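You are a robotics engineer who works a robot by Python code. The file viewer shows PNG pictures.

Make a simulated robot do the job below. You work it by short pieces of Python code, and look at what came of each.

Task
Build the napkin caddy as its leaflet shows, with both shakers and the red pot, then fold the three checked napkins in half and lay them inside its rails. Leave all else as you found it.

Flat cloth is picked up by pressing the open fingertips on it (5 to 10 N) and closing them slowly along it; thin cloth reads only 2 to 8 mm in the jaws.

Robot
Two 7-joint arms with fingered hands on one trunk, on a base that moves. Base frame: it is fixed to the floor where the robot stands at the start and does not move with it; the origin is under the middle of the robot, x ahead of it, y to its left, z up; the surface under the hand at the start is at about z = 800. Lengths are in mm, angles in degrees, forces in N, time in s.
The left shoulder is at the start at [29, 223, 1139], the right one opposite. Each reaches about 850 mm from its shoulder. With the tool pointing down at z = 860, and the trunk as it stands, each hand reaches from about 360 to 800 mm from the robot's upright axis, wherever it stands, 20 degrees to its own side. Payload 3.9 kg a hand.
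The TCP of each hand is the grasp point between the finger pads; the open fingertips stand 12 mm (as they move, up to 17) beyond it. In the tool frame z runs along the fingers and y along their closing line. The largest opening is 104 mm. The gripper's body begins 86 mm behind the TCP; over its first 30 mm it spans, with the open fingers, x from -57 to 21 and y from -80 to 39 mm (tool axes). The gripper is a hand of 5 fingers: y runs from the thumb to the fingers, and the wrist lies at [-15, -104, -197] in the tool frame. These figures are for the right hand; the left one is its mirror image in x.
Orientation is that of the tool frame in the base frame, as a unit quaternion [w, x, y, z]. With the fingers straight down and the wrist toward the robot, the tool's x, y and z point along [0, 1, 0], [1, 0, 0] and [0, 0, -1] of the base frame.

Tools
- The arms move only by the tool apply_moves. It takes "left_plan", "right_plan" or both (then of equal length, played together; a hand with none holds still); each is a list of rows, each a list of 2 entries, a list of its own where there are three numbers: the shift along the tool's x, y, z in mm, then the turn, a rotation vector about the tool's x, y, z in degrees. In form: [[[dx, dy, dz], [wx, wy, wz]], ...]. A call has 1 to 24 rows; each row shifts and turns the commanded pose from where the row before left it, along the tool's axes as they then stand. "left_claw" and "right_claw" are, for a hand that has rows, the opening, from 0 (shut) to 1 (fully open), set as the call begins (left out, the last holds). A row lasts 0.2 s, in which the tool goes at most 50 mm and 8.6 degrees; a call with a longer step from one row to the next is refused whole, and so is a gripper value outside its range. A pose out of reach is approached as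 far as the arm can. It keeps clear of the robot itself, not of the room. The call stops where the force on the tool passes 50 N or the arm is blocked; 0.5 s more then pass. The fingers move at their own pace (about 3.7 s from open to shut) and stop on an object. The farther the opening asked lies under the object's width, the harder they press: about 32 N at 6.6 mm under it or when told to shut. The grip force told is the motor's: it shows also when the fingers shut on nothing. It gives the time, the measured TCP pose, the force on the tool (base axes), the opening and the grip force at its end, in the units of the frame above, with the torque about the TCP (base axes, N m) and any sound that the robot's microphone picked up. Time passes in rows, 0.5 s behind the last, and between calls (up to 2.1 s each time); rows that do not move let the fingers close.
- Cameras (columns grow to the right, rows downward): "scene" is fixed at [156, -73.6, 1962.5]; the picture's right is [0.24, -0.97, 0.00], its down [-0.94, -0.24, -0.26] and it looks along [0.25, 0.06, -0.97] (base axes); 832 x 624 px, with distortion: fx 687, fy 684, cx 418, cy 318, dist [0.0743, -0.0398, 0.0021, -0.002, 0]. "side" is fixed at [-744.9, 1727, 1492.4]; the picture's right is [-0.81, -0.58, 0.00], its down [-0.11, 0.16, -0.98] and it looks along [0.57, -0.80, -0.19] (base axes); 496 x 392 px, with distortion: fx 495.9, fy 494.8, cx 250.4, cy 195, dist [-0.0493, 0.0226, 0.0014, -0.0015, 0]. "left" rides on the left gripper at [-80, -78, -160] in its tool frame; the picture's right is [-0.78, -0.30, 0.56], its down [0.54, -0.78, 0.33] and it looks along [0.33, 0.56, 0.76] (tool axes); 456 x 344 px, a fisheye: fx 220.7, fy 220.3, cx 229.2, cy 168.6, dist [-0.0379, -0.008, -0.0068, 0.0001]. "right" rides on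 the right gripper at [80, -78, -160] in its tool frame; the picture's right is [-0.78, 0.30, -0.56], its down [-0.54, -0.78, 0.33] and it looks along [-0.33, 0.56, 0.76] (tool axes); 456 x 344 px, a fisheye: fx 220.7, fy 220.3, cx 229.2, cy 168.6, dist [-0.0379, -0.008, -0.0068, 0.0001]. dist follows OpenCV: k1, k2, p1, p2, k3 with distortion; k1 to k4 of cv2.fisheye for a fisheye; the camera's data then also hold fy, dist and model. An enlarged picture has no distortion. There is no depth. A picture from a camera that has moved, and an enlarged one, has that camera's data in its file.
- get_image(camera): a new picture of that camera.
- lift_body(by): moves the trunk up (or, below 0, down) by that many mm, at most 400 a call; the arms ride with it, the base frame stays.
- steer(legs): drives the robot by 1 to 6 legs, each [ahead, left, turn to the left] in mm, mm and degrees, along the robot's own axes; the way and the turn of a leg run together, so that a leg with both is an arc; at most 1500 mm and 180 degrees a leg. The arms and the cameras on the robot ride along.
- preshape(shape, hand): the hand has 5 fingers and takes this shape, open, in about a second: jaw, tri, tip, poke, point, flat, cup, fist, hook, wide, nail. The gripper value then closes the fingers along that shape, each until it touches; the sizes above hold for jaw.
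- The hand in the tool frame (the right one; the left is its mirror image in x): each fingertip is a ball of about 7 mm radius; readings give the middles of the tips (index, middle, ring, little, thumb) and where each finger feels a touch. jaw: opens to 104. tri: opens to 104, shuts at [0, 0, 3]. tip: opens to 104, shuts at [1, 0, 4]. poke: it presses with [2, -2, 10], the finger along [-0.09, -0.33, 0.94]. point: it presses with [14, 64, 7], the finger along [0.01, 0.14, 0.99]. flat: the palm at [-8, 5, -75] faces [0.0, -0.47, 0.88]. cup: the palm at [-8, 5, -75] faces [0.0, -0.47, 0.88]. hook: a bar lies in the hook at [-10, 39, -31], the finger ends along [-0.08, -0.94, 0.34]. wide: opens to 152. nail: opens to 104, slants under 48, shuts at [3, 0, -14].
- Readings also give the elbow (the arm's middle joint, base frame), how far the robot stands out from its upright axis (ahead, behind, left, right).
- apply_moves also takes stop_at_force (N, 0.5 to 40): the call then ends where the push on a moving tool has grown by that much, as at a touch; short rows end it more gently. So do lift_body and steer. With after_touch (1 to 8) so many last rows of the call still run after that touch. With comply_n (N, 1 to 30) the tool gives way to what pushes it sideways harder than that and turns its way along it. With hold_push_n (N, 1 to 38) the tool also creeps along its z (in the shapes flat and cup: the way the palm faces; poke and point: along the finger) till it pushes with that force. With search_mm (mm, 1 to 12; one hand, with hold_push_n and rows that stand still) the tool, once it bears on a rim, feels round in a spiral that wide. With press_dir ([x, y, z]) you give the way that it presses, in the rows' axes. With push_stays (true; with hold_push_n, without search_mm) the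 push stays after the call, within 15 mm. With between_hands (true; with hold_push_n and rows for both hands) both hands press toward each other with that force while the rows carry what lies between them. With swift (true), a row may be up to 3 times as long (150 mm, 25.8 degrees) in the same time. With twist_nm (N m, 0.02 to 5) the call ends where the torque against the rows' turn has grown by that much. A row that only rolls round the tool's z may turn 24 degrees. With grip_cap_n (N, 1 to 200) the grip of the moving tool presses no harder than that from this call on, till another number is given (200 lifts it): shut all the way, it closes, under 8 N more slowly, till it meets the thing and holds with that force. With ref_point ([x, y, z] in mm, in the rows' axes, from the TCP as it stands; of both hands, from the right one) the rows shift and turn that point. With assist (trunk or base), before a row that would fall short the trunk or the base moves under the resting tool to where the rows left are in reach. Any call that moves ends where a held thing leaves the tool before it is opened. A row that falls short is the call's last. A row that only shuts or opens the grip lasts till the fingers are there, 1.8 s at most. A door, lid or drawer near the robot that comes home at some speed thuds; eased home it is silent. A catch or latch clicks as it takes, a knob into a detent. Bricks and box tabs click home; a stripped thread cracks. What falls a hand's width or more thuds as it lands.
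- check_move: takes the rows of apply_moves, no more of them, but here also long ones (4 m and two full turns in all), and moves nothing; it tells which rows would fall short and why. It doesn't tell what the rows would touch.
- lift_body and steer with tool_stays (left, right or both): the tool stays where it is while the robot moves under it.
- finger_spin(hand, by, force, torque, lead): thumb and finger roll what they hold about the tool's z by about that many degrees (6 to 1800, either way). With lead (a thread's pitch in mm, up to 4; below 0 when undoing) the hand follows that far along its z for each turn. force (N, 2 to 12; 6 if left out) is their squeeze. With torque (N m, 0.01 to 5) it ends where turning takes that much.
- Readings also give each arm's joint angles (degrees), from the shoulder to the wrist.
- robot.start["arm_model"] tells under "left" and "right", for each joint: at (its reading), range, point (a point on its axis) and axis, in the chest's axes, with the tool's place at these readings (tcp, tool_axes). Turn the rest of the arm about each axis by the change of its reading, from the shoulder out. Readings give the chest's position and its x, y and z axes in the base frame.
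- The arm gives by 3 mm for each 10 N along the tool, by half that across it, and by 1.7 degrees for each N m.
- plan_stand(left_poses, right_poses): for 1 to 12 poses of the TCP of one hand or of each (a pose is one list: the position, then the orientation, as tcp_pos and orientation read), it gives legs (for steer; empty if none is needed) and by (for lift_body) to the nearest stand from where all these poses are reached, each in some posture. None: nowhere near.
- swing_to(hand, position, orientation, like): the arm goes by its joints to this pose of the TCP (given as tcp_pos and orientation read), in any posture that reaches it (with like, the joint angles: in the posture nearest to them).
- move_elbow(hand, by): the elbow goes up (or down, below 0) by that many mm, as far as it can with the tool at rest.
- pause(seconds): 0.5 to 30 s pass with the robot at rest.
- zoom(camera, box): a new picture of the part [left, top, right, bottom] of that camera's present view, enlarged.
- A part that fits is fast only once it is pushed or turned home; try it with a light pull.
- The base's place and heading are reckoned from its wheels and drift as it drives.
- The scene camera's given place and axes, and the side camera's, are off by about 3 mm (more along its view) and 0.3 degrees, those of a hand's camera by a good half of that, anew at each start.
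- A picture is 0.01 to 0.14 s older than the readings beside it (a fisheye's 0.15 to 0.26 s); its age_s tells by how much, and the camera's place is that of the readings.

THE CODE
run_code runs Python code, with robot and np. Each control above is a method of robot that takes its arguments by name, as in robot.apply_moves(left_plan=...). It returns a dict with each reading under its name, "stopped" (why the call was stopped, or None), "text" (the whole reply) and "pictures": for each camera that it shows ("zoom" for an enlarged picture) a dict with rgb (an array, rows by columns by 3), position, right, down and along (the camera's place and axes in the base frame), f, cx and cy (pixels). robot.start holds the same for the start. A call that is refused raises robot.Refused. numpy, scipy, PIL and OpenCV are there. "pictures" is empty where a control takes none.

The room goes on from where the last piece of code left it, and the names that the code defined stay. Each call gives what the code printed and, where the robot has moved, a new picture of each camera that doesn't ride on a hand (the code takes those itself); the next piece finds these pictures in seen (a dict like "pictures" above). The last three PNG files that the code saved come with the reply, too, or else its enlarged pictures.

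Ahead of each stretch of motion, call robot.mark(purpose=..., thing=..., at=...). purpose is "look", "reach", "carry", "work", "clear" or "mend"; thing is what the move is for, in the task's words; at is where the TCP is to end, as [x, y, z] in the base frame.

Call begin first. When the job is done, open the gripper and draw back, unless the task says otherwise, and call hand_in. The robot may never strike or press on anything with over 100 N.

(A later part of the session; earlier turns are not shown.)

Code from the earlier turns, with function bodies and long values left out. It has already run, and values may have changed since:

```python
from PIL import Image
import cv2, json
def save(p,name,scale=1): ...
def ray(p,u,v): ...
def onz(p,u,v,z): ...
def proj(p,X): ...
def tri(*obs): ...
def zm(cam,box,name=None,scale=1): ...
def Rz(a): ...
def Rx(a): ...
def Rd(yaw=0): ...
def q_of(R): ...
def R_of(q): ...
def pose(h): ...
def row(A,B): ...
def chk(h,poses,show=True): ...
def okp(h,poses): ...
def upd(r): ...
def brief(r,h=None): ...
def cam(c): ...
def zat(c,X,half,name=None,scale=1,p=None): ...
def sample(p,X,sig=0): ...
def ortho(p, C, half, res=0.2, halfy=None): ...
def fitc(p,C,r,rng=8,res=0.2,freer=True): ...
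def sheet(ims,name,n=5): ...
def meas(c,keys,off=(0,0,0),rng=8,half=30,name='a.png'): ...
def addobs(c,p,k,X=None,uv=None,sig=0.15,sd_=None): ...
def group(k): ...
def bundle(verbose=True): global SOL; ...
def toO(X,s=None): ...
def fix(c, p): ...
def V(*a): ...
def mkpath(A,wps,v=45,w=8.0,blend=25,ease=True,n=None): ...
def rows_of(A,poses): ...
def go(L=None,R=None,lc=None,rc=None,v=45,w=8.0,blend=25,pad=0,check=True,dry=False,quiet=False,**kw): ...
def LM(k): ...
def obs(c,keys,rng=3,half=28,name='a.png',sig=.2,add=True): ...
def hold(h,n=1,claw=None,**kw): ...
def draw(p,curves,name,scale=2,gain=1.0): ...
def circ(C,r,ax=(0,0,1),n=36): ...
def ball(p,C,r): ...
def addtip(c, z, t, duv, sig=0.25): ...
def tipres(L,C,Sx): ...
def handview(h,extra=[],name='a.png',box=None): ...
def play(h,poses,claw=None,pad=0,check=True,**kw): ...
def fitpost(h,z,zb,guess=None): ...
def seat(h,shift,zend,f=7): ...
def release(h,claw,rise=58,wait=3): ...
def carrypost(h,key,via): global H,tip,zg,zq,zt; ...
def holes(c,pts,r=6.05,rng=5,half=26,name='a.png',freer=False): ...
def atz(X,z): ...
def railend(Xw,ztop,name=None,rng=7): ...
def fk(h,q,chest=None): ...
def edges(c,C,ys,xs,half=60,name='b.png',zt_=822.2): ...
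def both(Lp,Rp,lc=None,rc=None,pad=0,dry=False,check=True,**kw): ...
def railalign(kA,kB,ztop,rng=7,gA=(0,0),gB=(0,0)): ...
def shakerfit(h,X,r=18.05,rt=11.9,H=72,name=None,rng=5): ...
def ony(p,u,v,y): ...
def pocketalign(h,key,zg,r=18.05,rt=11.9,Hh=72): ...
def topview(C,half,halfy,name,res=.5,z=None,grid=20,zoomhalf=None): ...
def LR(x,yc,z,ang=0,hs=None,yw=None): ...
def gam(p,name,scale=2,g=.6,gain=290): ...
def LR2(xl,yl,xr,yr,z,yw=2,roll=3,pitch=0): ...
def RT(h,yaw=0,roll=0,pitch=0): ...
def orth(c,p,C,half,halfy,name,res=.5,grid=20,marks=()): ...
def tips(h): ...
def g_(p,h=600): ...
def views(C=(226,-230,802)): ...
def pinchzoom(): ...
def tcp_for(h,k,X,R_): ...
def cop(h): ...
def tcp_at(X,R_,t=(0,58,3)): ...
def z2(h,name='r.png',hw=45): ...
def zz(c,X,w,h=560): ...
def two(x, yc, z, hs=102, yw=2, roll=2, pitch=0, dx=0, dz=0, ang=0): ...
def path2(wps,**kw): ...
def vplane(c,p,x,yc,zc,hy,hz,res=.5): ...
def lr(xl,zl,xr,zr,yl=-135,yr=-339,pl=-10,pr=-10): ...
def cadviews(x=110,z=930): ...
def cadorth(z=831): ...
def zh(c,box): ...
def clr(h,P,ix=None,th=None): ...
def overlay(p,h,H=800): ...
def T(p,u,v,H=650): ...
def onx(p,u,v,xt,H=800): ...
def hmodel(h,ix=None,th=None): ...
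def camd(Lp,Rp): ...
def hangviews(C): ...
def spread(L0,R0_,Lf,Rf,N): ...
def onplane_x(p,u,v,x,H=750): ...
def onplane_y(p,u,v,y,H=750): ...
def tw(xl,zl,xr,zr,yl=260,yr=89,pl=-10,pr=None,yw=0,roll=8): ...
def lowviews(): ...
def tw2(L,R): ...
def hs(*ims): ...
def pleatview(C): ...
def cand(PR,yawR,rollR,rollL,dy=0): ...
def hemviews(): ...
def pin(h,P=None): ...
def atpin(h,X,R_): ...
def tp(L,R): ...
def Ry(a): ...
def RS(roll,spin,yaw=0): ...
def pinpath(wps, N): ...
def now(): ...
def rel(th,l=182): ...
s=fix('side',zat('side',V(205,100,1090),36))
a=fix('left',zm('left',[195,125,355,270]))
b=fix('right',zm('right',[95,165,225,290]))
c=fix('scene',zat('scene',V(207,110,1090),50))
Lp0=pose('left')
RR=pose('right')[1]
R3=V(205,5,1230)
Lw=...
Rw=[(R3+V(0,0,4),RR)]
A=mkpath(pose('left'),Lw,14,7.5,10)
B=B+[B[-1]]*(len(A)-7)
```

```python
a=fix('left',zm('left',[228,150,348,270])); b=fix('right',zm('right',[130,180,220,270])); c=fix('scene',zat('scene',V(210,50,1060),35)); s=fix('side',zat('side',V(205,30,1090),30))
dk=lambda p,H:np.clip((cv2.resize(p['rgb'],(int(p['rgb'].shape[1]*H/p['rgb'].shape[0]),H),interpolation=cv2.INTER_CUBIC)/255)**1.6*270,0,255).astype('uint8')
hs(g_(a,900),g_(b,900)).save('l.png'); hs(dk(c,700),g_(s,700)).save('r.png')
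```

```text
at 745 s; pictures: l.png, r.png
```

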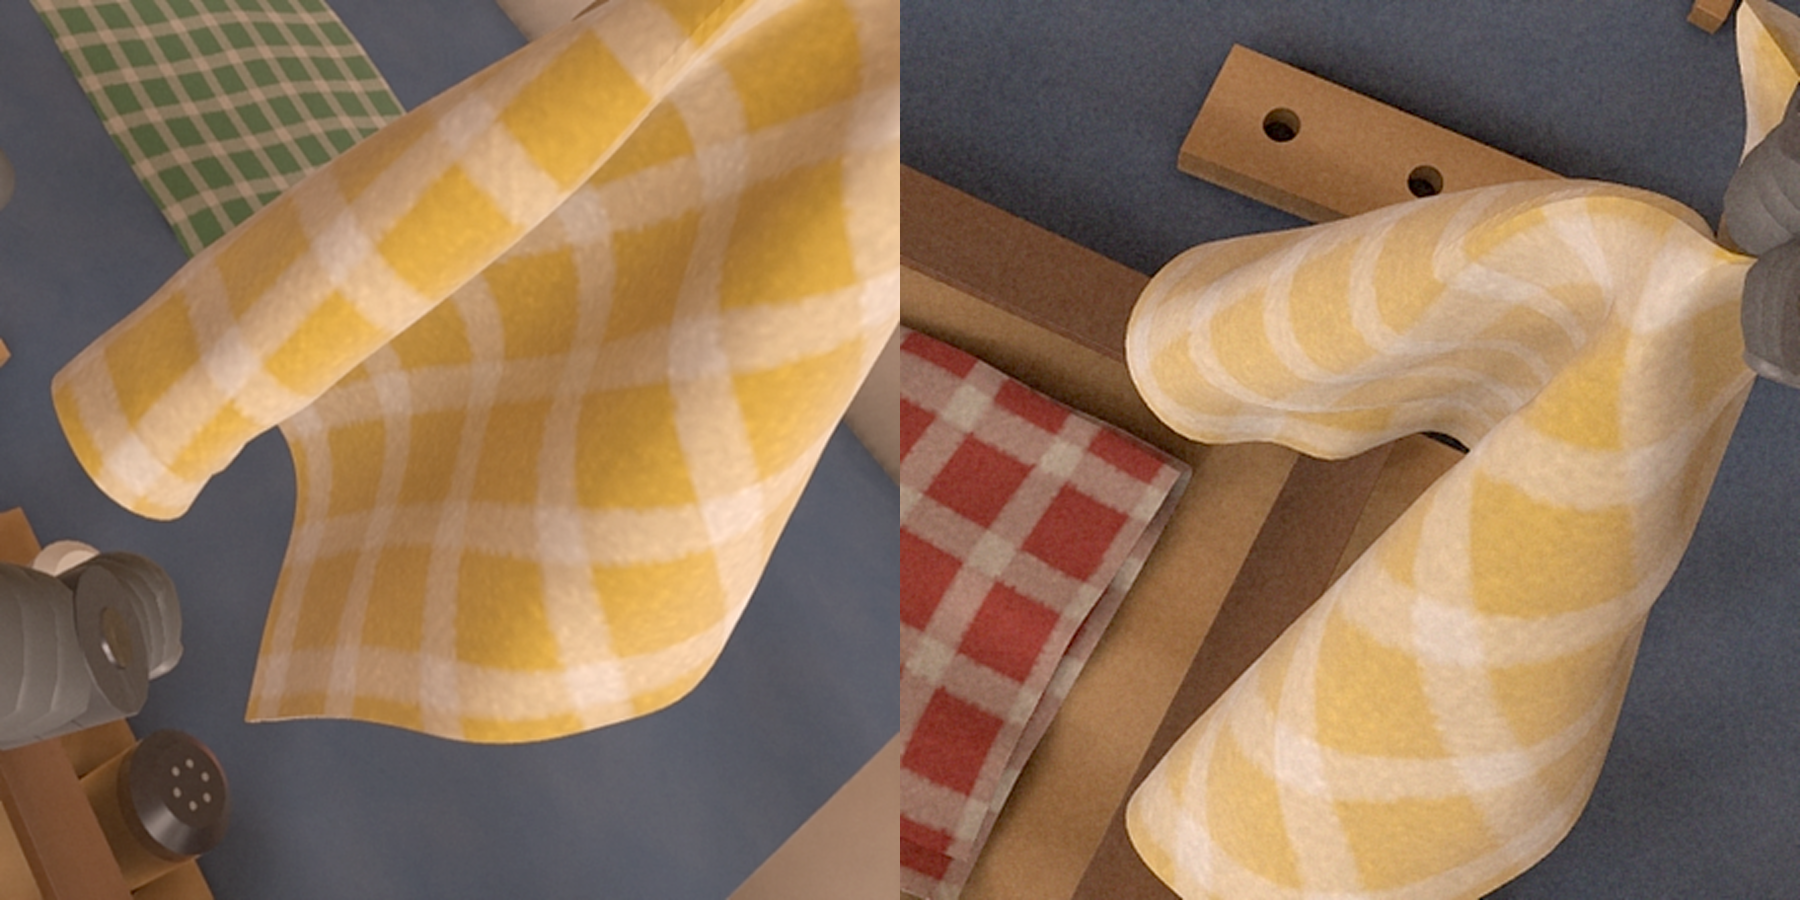

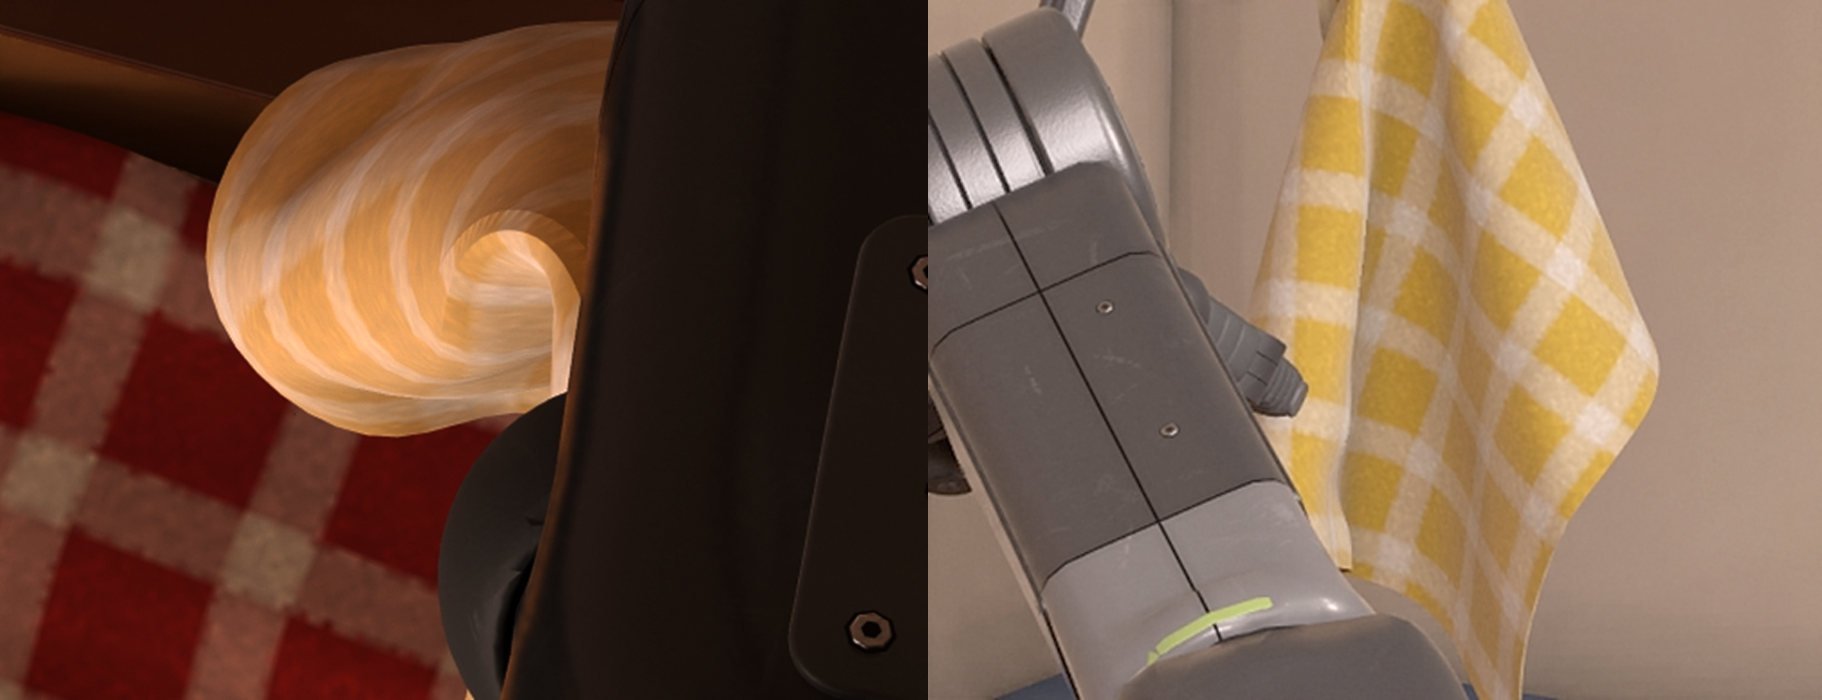

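```python
s=fix('side',zat('side',V(205,35,1050),18))
Image.fromarray(g_(s,900)).save('r.png')
print('157t1',tri(T(a,125,455,900),T(c,232,295,700)),tri(T(a,125,455,900),T(b,250,370,900)))
print('157t2',tri(T(a,225,370,900),T(c,280,255,700)),tri(T(a,225,370,900),T(b,305,315,900)))
for uv,z in [((440,42),1025),((300,75),1031),((225,160),1035),((207,250),1036),((240,340),1035),((300,400),1032),((390,435),1028),((450,425),1026),((520,412),1024)]:
    X=onz(*T(c,*uv,700),z); print(uv,np.round(X,1),'L',np.round(proj(a,X)[0]*900/456),'R',np.round(proj(b,X)[0]*900/456+[900,0]),'S',np.round(proj(s,X)[0]*900/s['rgb'].shape[0]))
```

```text
157t1 (array([ 212.9,   73.3, 1050.3]), [0.1, 0.1]) (array([ 210.,   71., 1047.]), [3.8, 3.8])
157t2 (array([ 215.1,   65.2, 1078. ]), [0.8, 0.8]) (array([ 212.7,   65.7, 1078.3]), [1.4, 1.4])
(440, 42) [ 244.6   63.8 1025. ] L [ 34. 372.] R [1271.  237.] S [183. 670.]
(300, 75) [ 237.3   75.9 1031. ] L [ 18. 399.] R [1202.  235.] S [185. 650.]
(225, 160) [ 226.7   80.3 1035. ] L [ 32. 438.] R [1155.  267.] S [239. 638.]
(207, 250) [ 217.5   79.3 1036. ] L [ 58. 475.] R [1135.  310.] S [305. 638.]
(240, 340) [ 209.6   73.7 1035. ] L [ 95. 505.] R [1141.  360.] S [381. 646.]
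(300, 400) [ 205.5   66.6 1032. ] L [124. 520.] R [1163.  399.] S [437. 662.]
(390, 435) [ 204.5   57.3 1028. ] L [149. 520.] R [1204.  428.] S [479. 680.]
(450, 425) [ 207.1   51.9 1026. ] L [157. 506.] R [1235.  429.] S [483. 684.]
(520, 412) [ 210.2   45.6 1024. ] L [166. 489.] R [1272.  429.] S [486. 686.]
at 745 s; pictures: r.png
```

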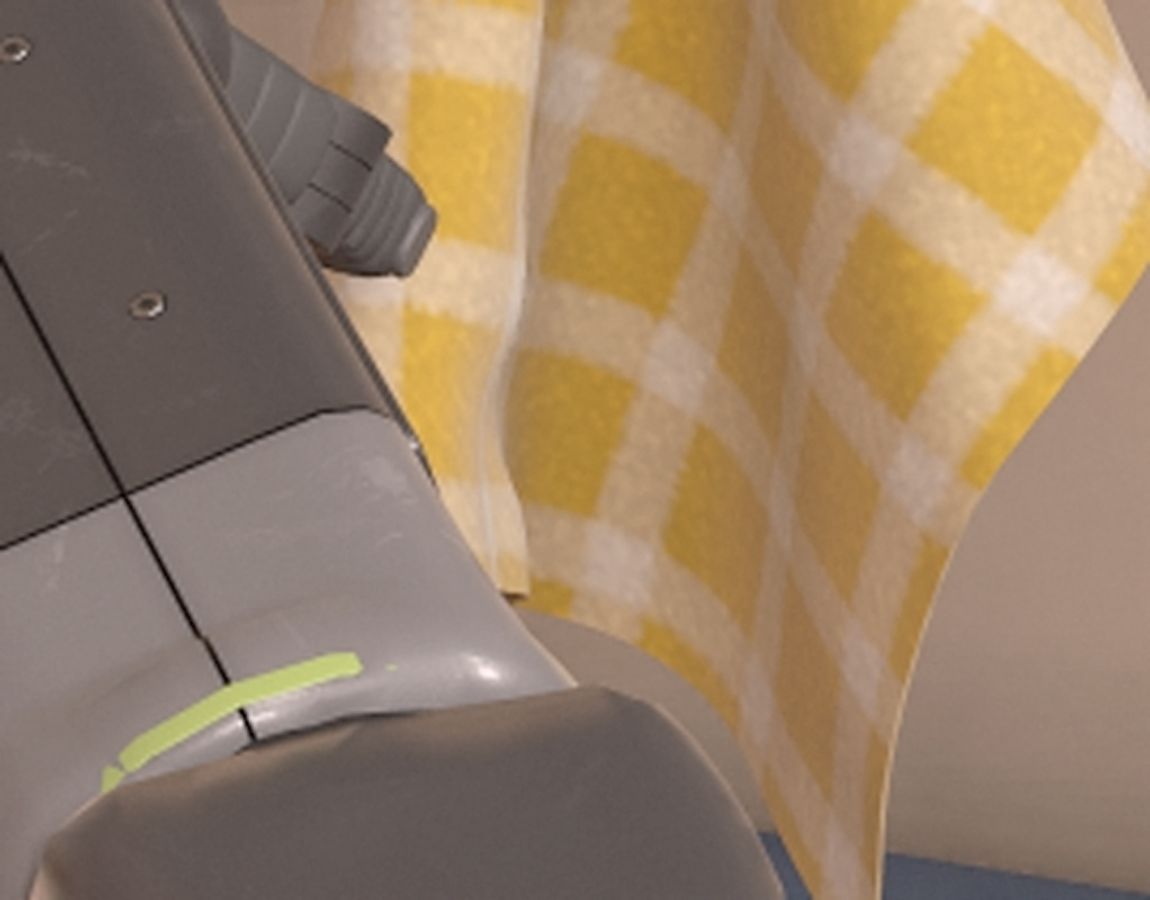

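```python
for nm,l,sd in [('67t1',(305,415),(620,565)),('67t2',(395,388),(680,375)),('67t3',(485,365),(730,175)),('37t1',(310,545),(755,720)),('37t2',(378,538),(780,520)),('7t2',(345,685),(865,680)),('7t3',(440,680),(918,478)),('97t3',(470,290),(560,90)),('157t3',(338,245),(385,30))]:
    X,e=tri(T(a,*l,900),T(s,*sd,900)); print(nm,X,e,'R',np.round(proj(b,X)[0]*900/456+[900,0]))
# middle stripe from side ray + cloth distance to stripe 157
for nm,sd,ref in [('127t1',(490,520),V(212.9,73.3,1050.3)),('127t2',(515,300),V(215.1,65.2,1078))]:
    o,d=ray(*T(s,*sd,900))
    for y in (50,45,40,35,30):
        X=o+d*(y-o[1])/d[1]; print(nm,np.round(X,1),round(np.linalg.norm(X-ref),1),'R',np.round(proj(b,X)[0]*900/456+[900,0]),'C',np.round(proj(c,X)[0]*700/c['rgb'].shape[0]),'L',np.round(proj(a,X)[0]*900/456))
Image.fromarray(cv2.resize(dk(b,900)[150:500,200:720],None,fx=2.6,fy=2.6,interpolation=cv2.INTER_CUBIC)).save('r.png')
```

```text
67t1 [ 214.     2.8 1031.5] [0.6, 0.6] R [1482.  492.]
67t2 [ 206.1    2.  1058. ] [0.7, 0.7] R [1499.  511.]
67t3 [ 196.6    8.5 1086.6] [0.1, 0.1] R [1478.  522.]
37t1 [ 189.5    8.7 1015.7] [1.4, 1.4] R [1387.  610.]
37t2 [ 180.9   19.7 1045.6] [1.1, 1.1] R [1339.  614.]
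7t2 [ 159.6   35.4 1030.5] [1.2, 1.2] R [1192.  706.]
7t3 [ 151.6   38.9 1058.3] [0.4, 0.4] R [1162.  735.]
97t3 [ 209.7   23.4 1100.8] [3.9, 3.9] R [1449.  397.]
157t3 [ 218.7   59.3 1111.5] [0.2, 0.2] R [1283.  239.]
127t1 [ 207.5   50.  1047.2] 24.1 R [1258.  409.] C [445. 408.] L [213. 457.]
127t1 [ 210.4   45.  1045.9] 28.8 R [1289.  407.] C [502. 394.] L [220. 442.]
127t1 [ 213.2   40.  1044.6] 33.8 R [1319.  406.] C [559. 379.] L [226. 428.]
127t1 [ 216.    35.  1043.2] 39.1 R [1349.  404.] C [616. 365.] L [231. 414.]
127t1 [ 218.9   30.  1041.9] 44.5 R [1378.  403.] C [673. 351.] L [237. 401.]
127t2 [ 204.5   50.  1076.5] 18.6 R [1268.  391.] C [402. 412.] L [302. 401.]
127t2 [ 207.3   45.  1075.2] 21.8 R [1301.  389.] C [461. 397.] L [307. 386.]
127t2 [ 210.1   40.  1074. ] 26.0 R [1334.  388.] C [520. 383.] L [312. 371.]
127t2 [ 212.9   35.  1072.7] 30.7 R [1366.  386.] C [579. 368.] L [317. 357.]
127t2 [ 215.8   30.  1071.5] 35.8 R [1398.  385.] C [637. 354.] L [322. 344.]
at 745 s; pictures: r.png
```

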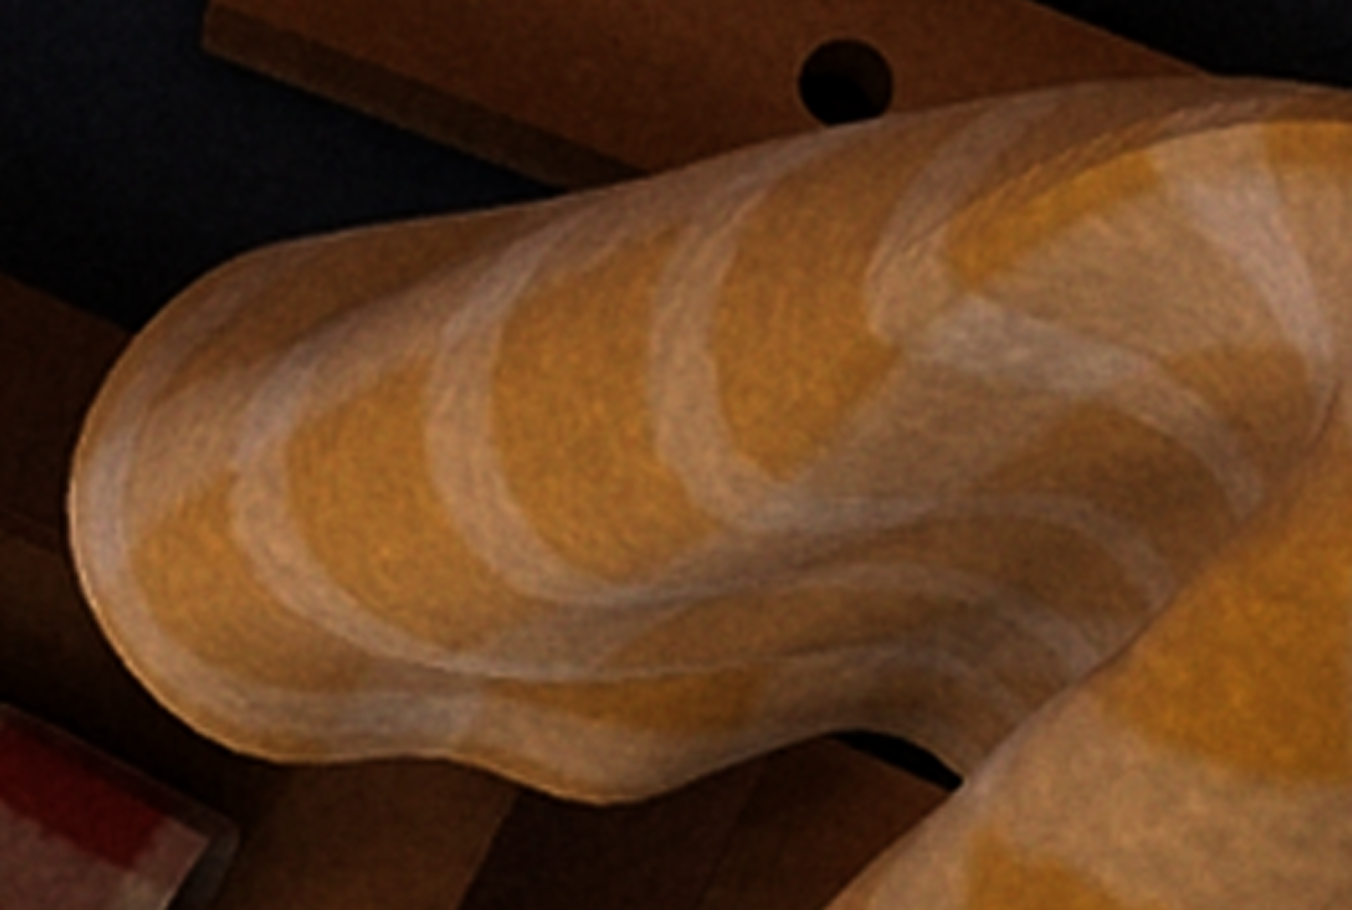

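```python
RRn=RT('right',-35,10,0); PRn=atpin('right',(215,0,1232),RRn)
Xc=V(199,33,1017); RLc=RT('left',18,100,0)
Lpre=(Xc-RLc@V(0,0,4+58),RLc)
print(np.round(Lpre[0]))
Lw=[(V(190,118,1050),RT('left',5,82,0)),Lpre]
for P in mkpath(pose('left'),Lw,20,8,25)[::2]: print(np.round(P[0]),clr('left',P)[0][0])
robot.mark(purpose='reach',thing='yellow checked napkin (first corner)',at=Xc.tolist())
r=go(L=Lw,R=[PRn],lc=.33,v=20,w=6,pad=5)
pl,pr,zs,z3=hangviews(V(205,30,1090))
```

```text
[ 180.   91. 1006.]
[ 211.  126. 1096.] ('far', (np.float64(183.5), 55))
[ 196.  120. 1062.] ('far', (np.float64(140.6), 55))
[ 185.  105. 1030.] ('far', (np.float64(102.8), 59))
[ 180.   91. 1006.] ('far', (np.float64(82.0), 59))
left pos [180.9, 90.6, 1006.8] F [0.1, -0.5, 0.6] T [0.05, 0.08, 0.09] open 34.2 grip 0.1 q [12.3, 33.3, -21.9, 121.0, 32.2, -13.2, 100.2] elbow [-219.0, 396.0, 862.0]
right pos [213.3, -0.9, 1235.5] F [-0.1, 0.4, -0.2] T [0.0, 0.0, -0.01] open 0.0 grip 8.2 q [132.1, 8.6, -89.6, 73.6, 85.9, -103.5, 99.2] elbow [-13.0, -250.0, 1336.0]
t 748.2 stopped None base [-302.7, 1.6, 0.8] chest [-311.8, -0.4, 1137.0]
  > left joints allow a turn about the tool's z of: [360.0, -180.0]
  > right joints allow a turn about the tool's z of: [50.0, -160.0]
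at 749 s; pictures: scene, side, l.png, r.png
```

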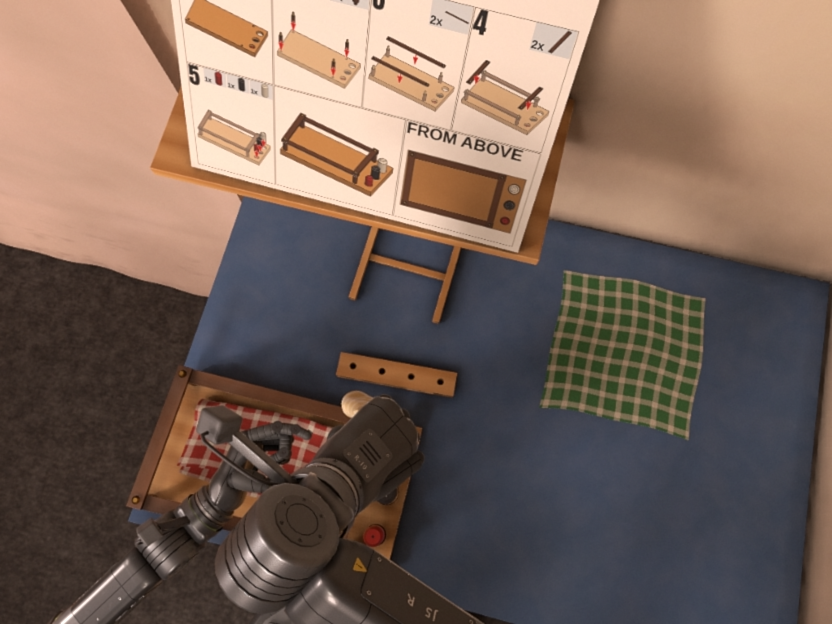

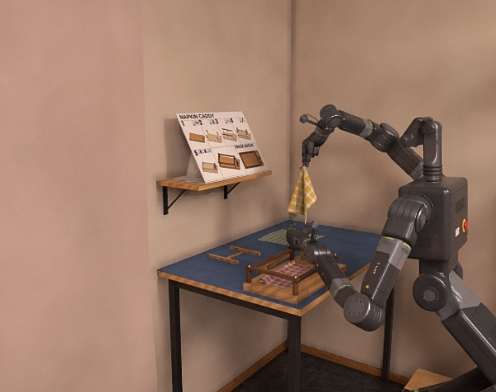

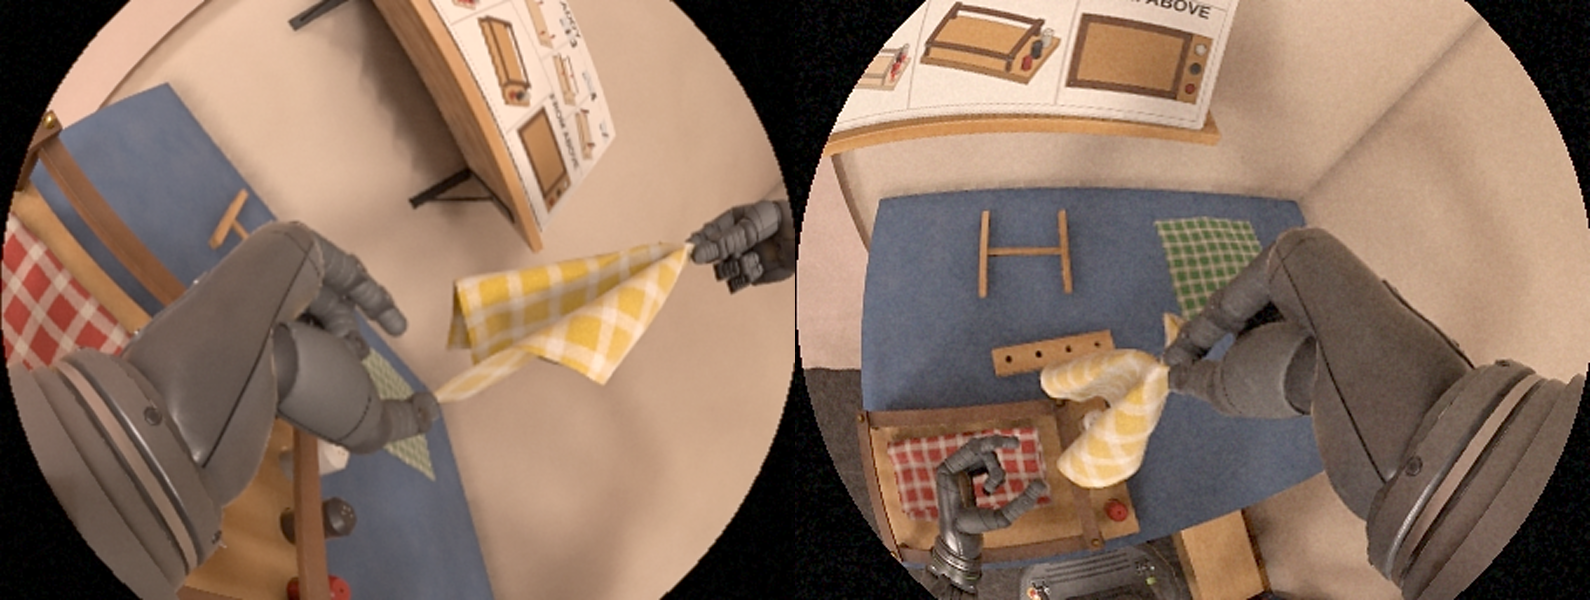

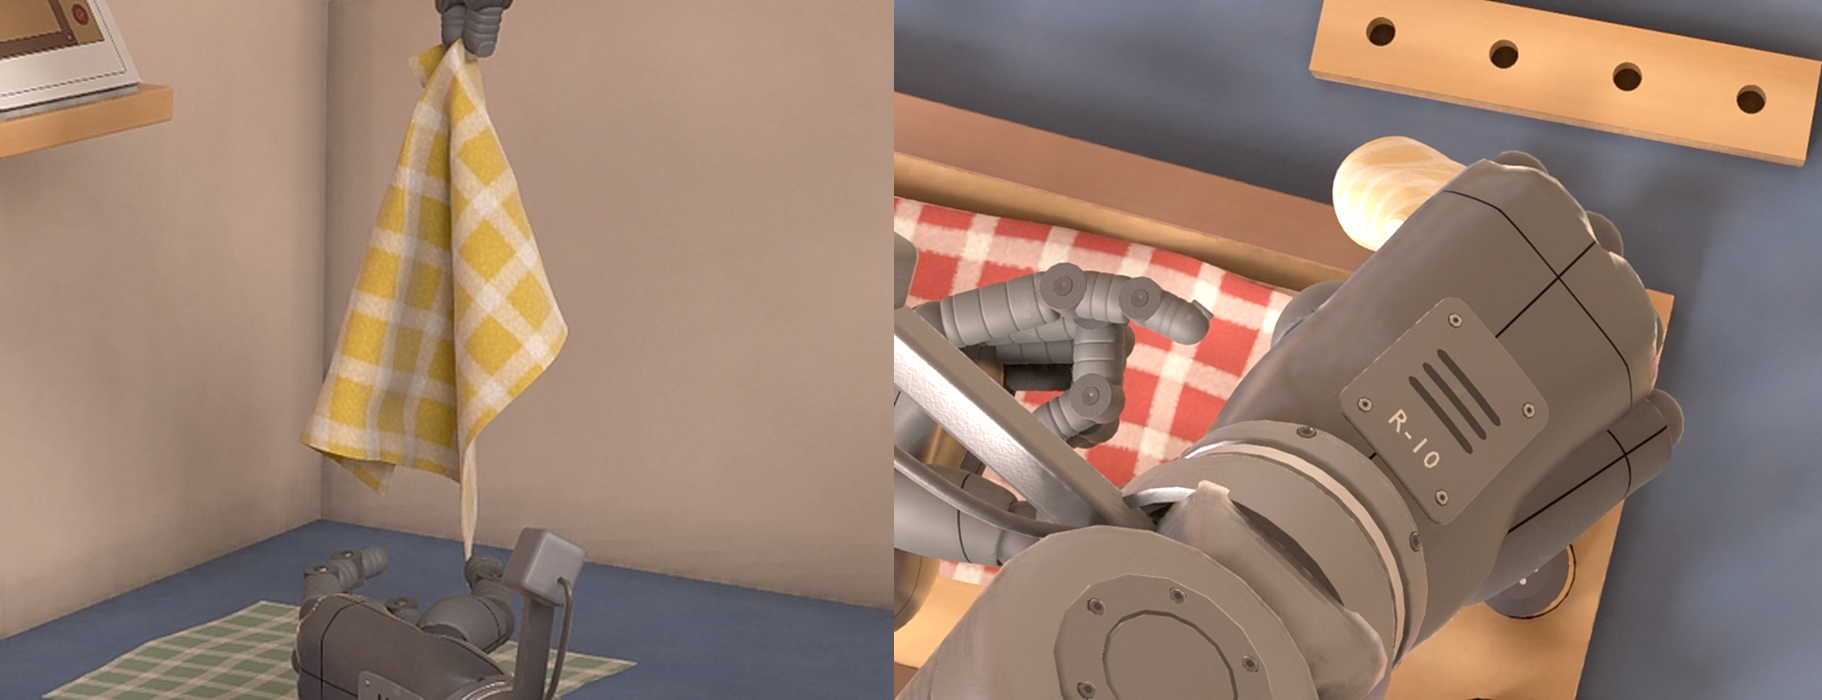

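```python
a=fix('left',zm('left',[235,175,325,255])); s=fix('side',zat('side',V(195,30,1035),18)); b=fix('right',zm('right',[110,210,200,300]))
hs(g_(a,850),g_(s,850)).save('l.png'); Image.fromarray(g_(b,800)).save('r.png')
ti,_,tt=tips('left')
for nm,p,H in(('left',a,850),('side',s,850),('right',b,800)):
    k=H/p['rgb'].shape[0]; print(nm,np.round(proj(p,[ti,tt,Xc])*k))
```

```text
left [[-73. 125.]
 [ 67. 538.]
 [221. 402.]]
side [[235. 749.]
 [623. 785.]
 [517. 593.]]
right [[252. 323.]
 [337. 511.]
 [513. 283.]]
at 749 s; pictures: l.png, r.png
```

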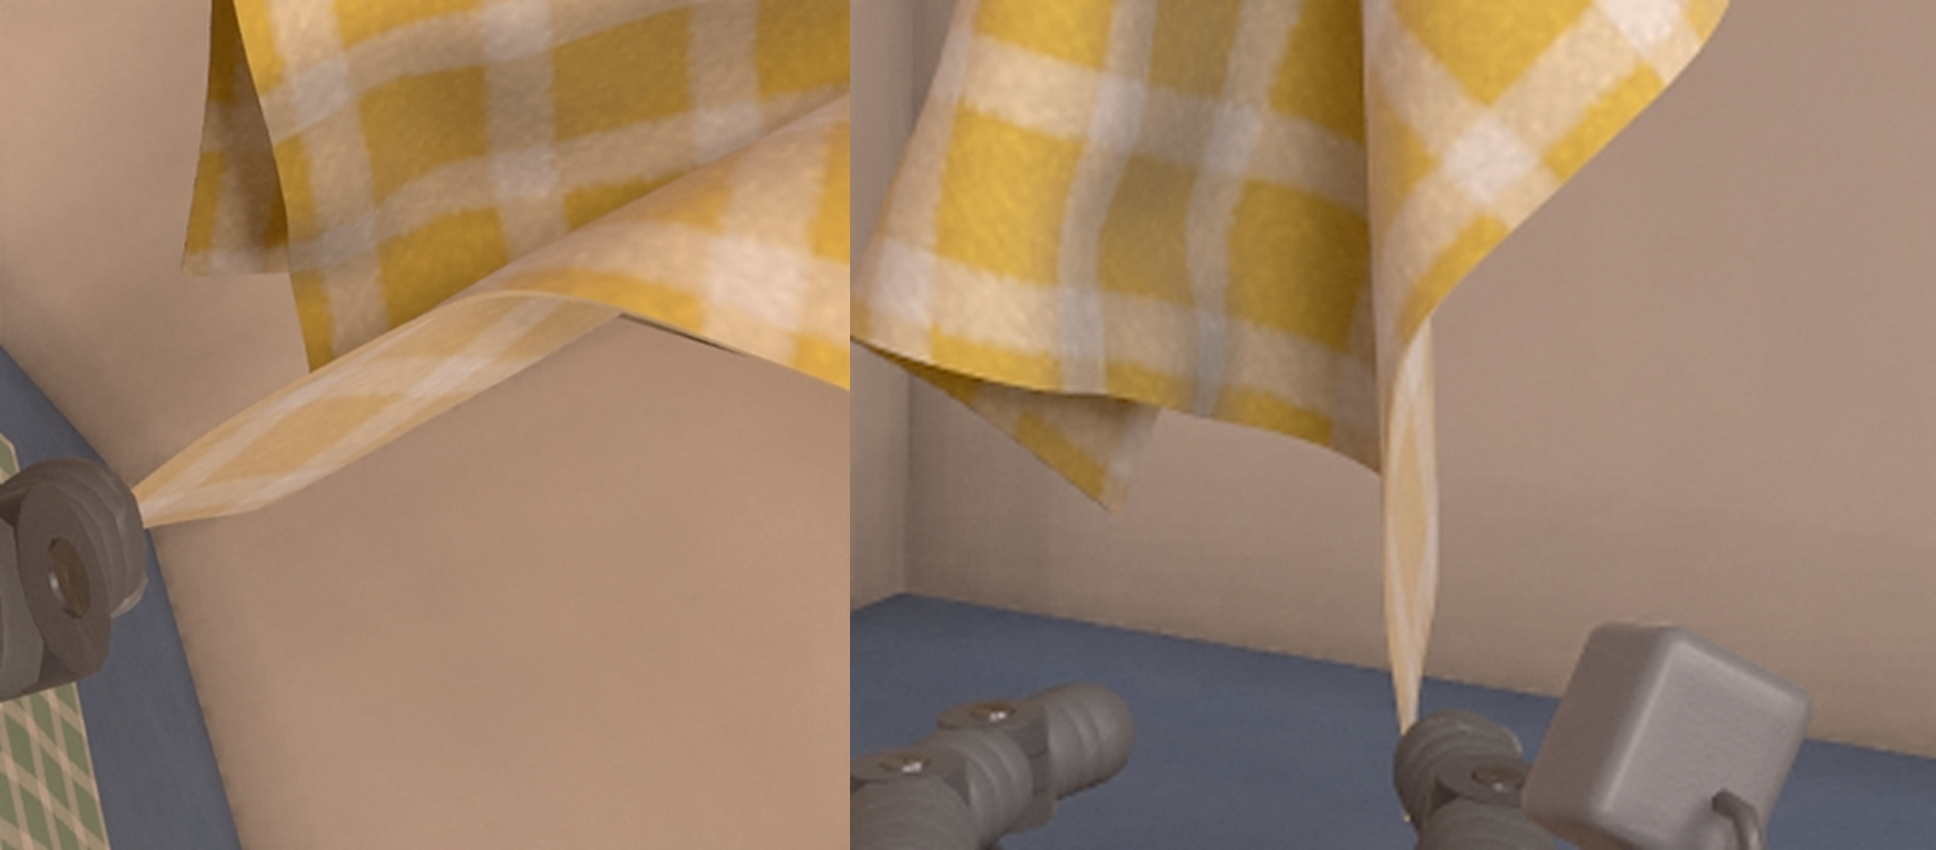

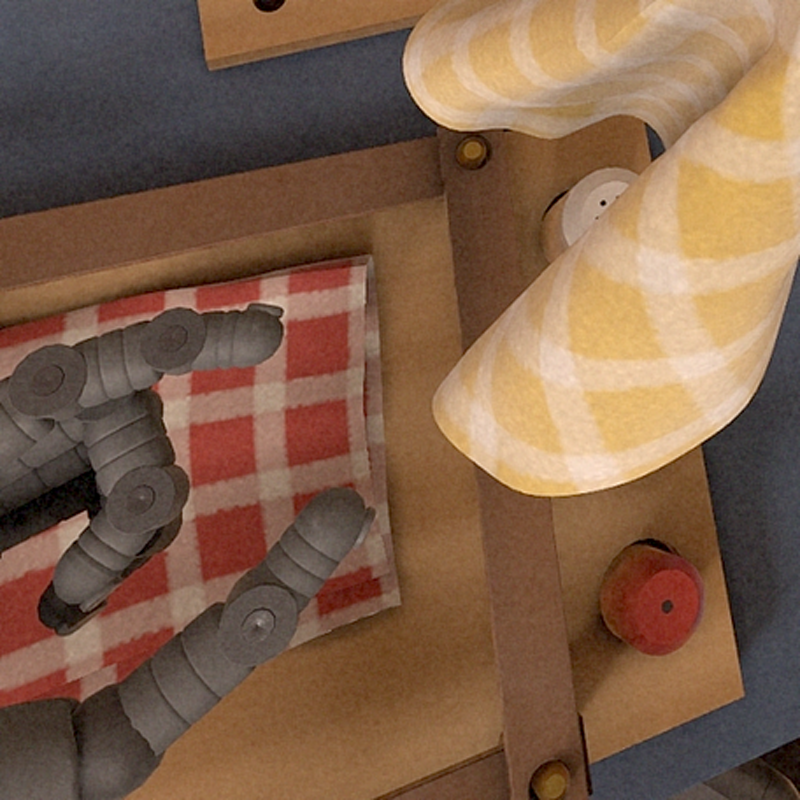

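```python
print(tri(T(a,750,275,850),T(s,640,165,850)),tri(T(a,750,275,850),T(b,485,440,800)),tri(T(s,640,165,850),T(b,485,440,800)))
o,d=ray(*T(s,558,738,850))
for y in (55,50,45,40,35,30,25,20):
    X=o+d*(y-o[1])/d[1]; print(np.round(X,1),'L',np.round(proj(a,X)[0]*850/456),'R',np.round(proj(b,X)[0]*800/456),round(np.linalg.norm(X-pin('right')),1))
print('edge pts')
for uv in [(555,375),(540,480),(545,620),(585,600)]:
  o,d=ray(*T(s,*uv,850))
  for y in (55,45,35,25,15):
    X=o+d*(y-o[1])/d[1]; print(uv,np.round(X,1),'L',np.round(proj(a,X)[0]*850/456),'R',np.round(proj(b,X)[0]*800/456))
```

```text
(array([ 173.4,   47.3, 1081.2]), [0.6, 0.6]) (array([ 167.4,   52.1, 1080.7]), [1.7, 1.7]) (array([ 168.2,   52.6, 1082.7]), [2.5, 2.5])
[ 180.1   55.  1004.7] L [101. 477.] R [431. 383.] 236.0
[ 182.9   50.  1003.2] L [103. 483.] R [449. 367.] 235.9
[ 185.6   45.  1001.8] L [105. 489.] R [467. 351.] 236.0
[ 188.4   40.  1000.3] L [107. 494.] R [484. 335.] 236.2
[191.1  35.  998.8] L [109. 500.] R [501. 320.] 236.6
[193.9  30.  997.4] L [111. 505.] R [518. 305.] 237.1
[196.7  25.  995.9] L [113. 509.] R [534. 291.] 237.8
[199.4  20.  994.5] L [114. 514.] R [550. 277.] 238.6
edge pts
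(555, 375) [ 181.7   55.  1053.3] L [467. 289.] R [446. 371.]
(555, 375) [ 187.2   45.  1050.7] L [455. 309.] R [486. 335.]
(555, 375) [ 192.7   35.  1048. ] L [444. 328.] R [525. 301.]
(555, 375) [ 198.3   25.  1045.4] L [435. 345.] R [561. 268.]
(555, 375) [ 203.8   15.  1042.7] L [426. 360.] R [595. 238.]
(540, 480) [ 183.6   55.  1039. ] L [349. 331.] R [440. 365.]
(540, 480) [ 189.1   45.  1036.2] L [343. 349.] R [479. 330.]
(540, 480) [ 194.7   35.  1033.5] L [337. 365.] R [516. 297.]
(540, 480) [ 200.2   25.  1030.8] L [332. 381.] R [551. 266.]
(540, 480) [ 205.7   15.  1028.1] L [327. 395.] R [584. 236.]
(545, 620) [ 182.4   55.  1020.3] L [211. 406.] R [434. 372.]
(545, 620) [ 187.9   45.  1017.5] L [211. 421.] R [472. 339.]
(545, 620) [ 193.5   35.  1014.6] L [210. 435.] R [507. 307.]
(545, 620) [ 199.    25.  1011.8] L [210. 447.] R [541. 277.]
(545, 620) [ 204.5   15.  1008.9] L [210. 458.] R [573. 249.]
(585, 600) [ 176.5   55.  1023.8] L [252. 433.] R [438. 397.]
(585, 600) [ 182.   45. 1021.] L [250. 447.] R [476. 362.]
(585, 600) [ 187.5   35.  1018.2] L [248. 460.] R [512. 330.]
(585, 600) [ 193.    25.  1015.4] L [246. 471.] R [546. 299.]
(585, 600) [ 198.5   15.  1012.6] L [244. 482.] R [578. 269.]
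at 749 s; pictures: none, as the robot has not moved
```

```python
Xc=V(195,28.5,1020); RLc=RT('left',27,101,0); PLc=Xc-RLc@V(0,0,4)
r=go(L=[(PLc-RLc@V(0,0,32),RLc),(PLc,RLc)],lc=.2,v=12,blend=10,pad=4)
def cornerviews(h='left'):
    P=pose(h)[0]
    box=[185,165,295,275] if h=='left' else [161,165,271,275]
    a=fix(h,zm(h,box)); s=fix('side',zat('side',P+V(0,0,15),20)); oh='right' if h=='left' else 'left'
    b=fix(oh,zat(oh,P,55)); c=fix('scene',zat('scene',P,55))
    hs(g_(a,850),g_(s,850)).save('l.png'); hs(g_(b,650),g_(c,650)).save('r.png')
    ti,_,tt=tips(h)
    print('closing line',[np.round(proj(a,tt+(ti-tt)*u)[0]*850/a['rgb'].shape[0]).tolist() for u in(0,.25,.5,.75,1)])
    return a,s,b,c
a,s,b,c=cornerviews()
```

```text
left pos [192.7, 32.2, 1018.8] F [-0.1, -0.3, 0.2] T [0.02, 0.05, 0.09] open 20.9 grip 0.1 q [9.6, 7.7, -19.6, 122.3, 13.3, -25.7, 94.9] elbow [-226.0, 260.0, 813.0]
t 752.2 stopped None base [-302.7, 1.6, 0.8] chest [-311.9, -1.2, 1137.0]
  > left joints allow a turn about the tool's z of: [320.0, -130.0]
closing line [[414.0, 418.0], [394.0, 354.0], [374.0, 293.0], [356.0, 236.0], [338.0, 181.0]]
at 752 s; pictures: scene, side, l.png, r.png
```

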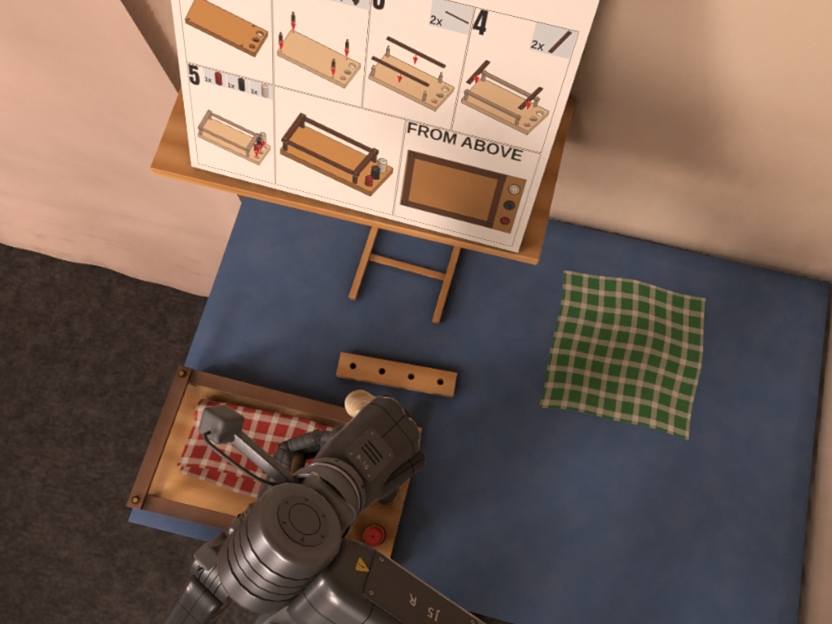

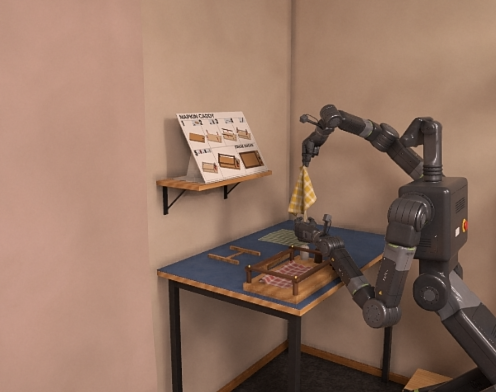

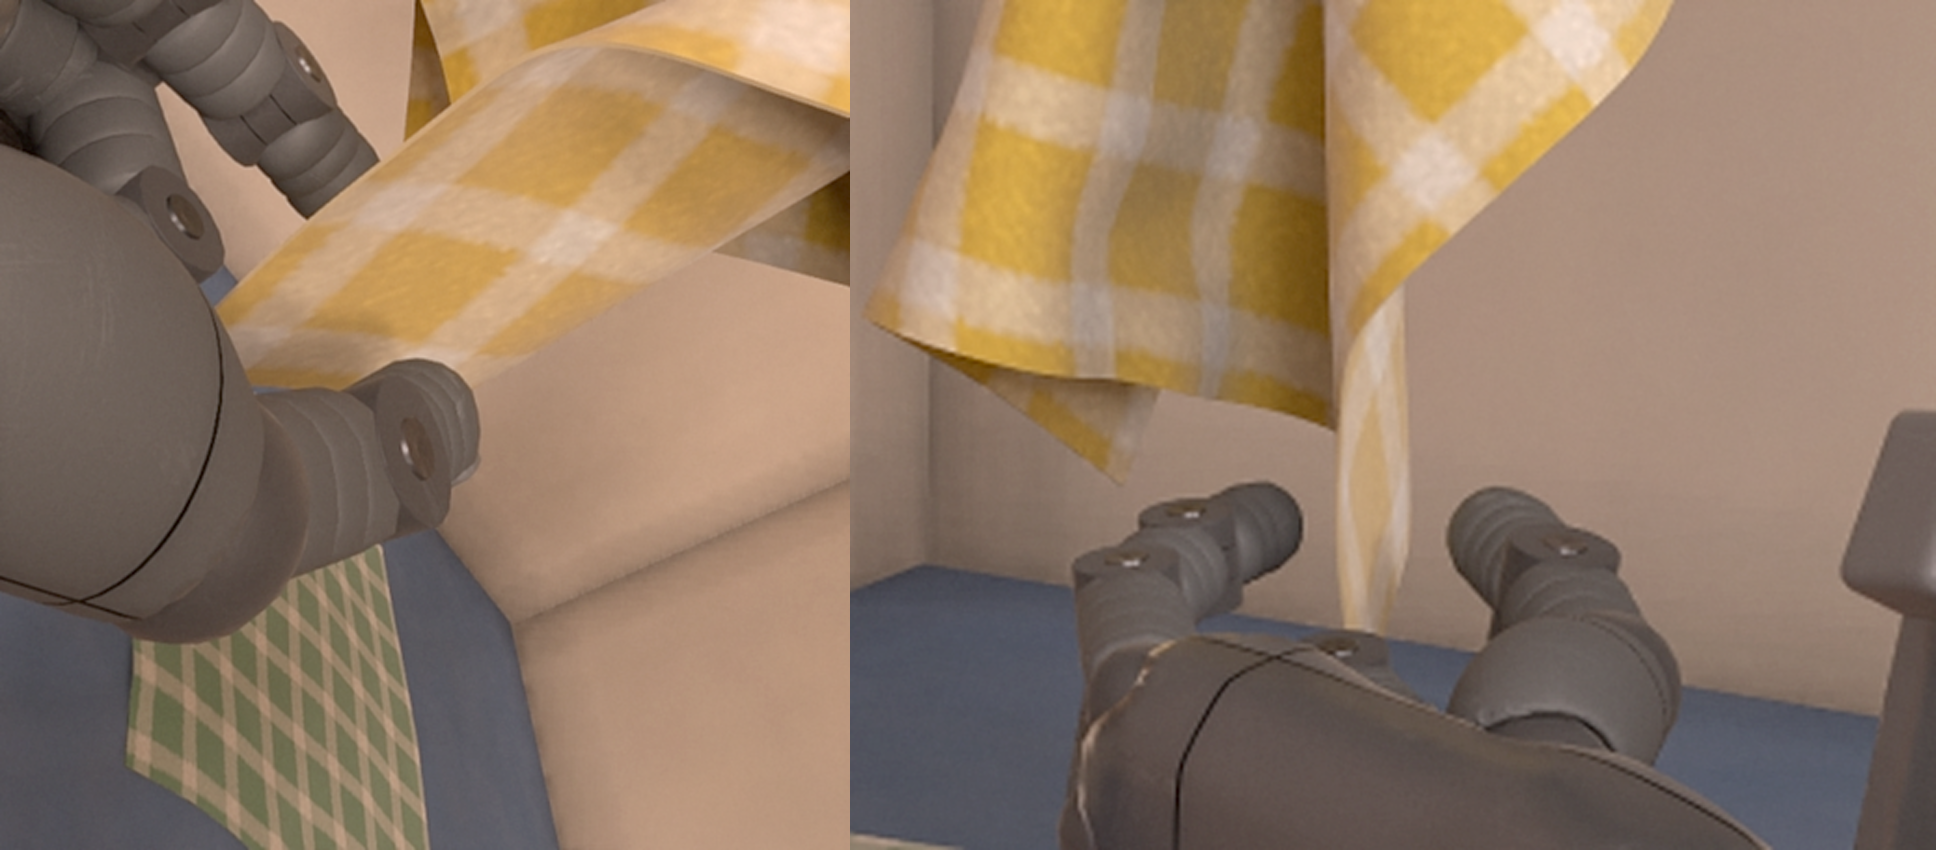

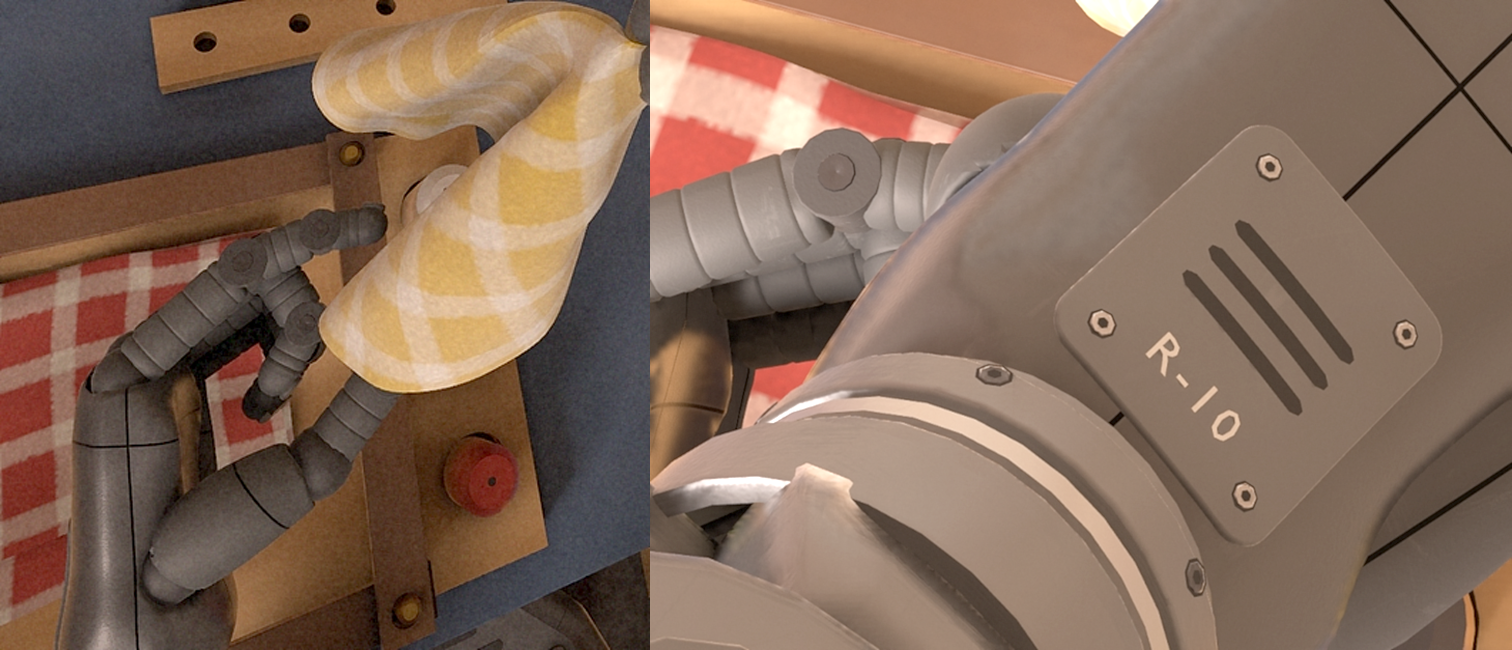

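```python
r=hold('left',5,claw=0,grip_cap_n=8)
a,s,b,c=cornerviews()
```

```text
left pos [192.7, 32.3, 1018.8] F [-0.2, -0.4, 0.2] T [0.01, 0.04, 0.11] open 0.0 grip 8.3 q [9.6, 7.8, -19.6, 122.3, 13.2, -25.7, 94.9] elbow [-226.0, 260.0, 813.0]
t 754.4 stopped None base [-302.7, 1.6, 0.8] chest [-311.9, -1.2, 1137.0]
  > left joints allow a turn about the tool's z of: [320.0, -130.0]
[[-1.4, 8.2, 5.6], [8.4, -3.8, -57.0], [24.4, -6.3, -64.3], [35.5, -6.9, -68.8], [-0.6, -7.3, 3.0]]
closing line [[387.0, 337.0], [382.0, 311.0], [376.0, 285.0], [371.0, 260.0], [366.0, 235.0]]
at 754 s; pictures: scene, side, l.png, r.png
```

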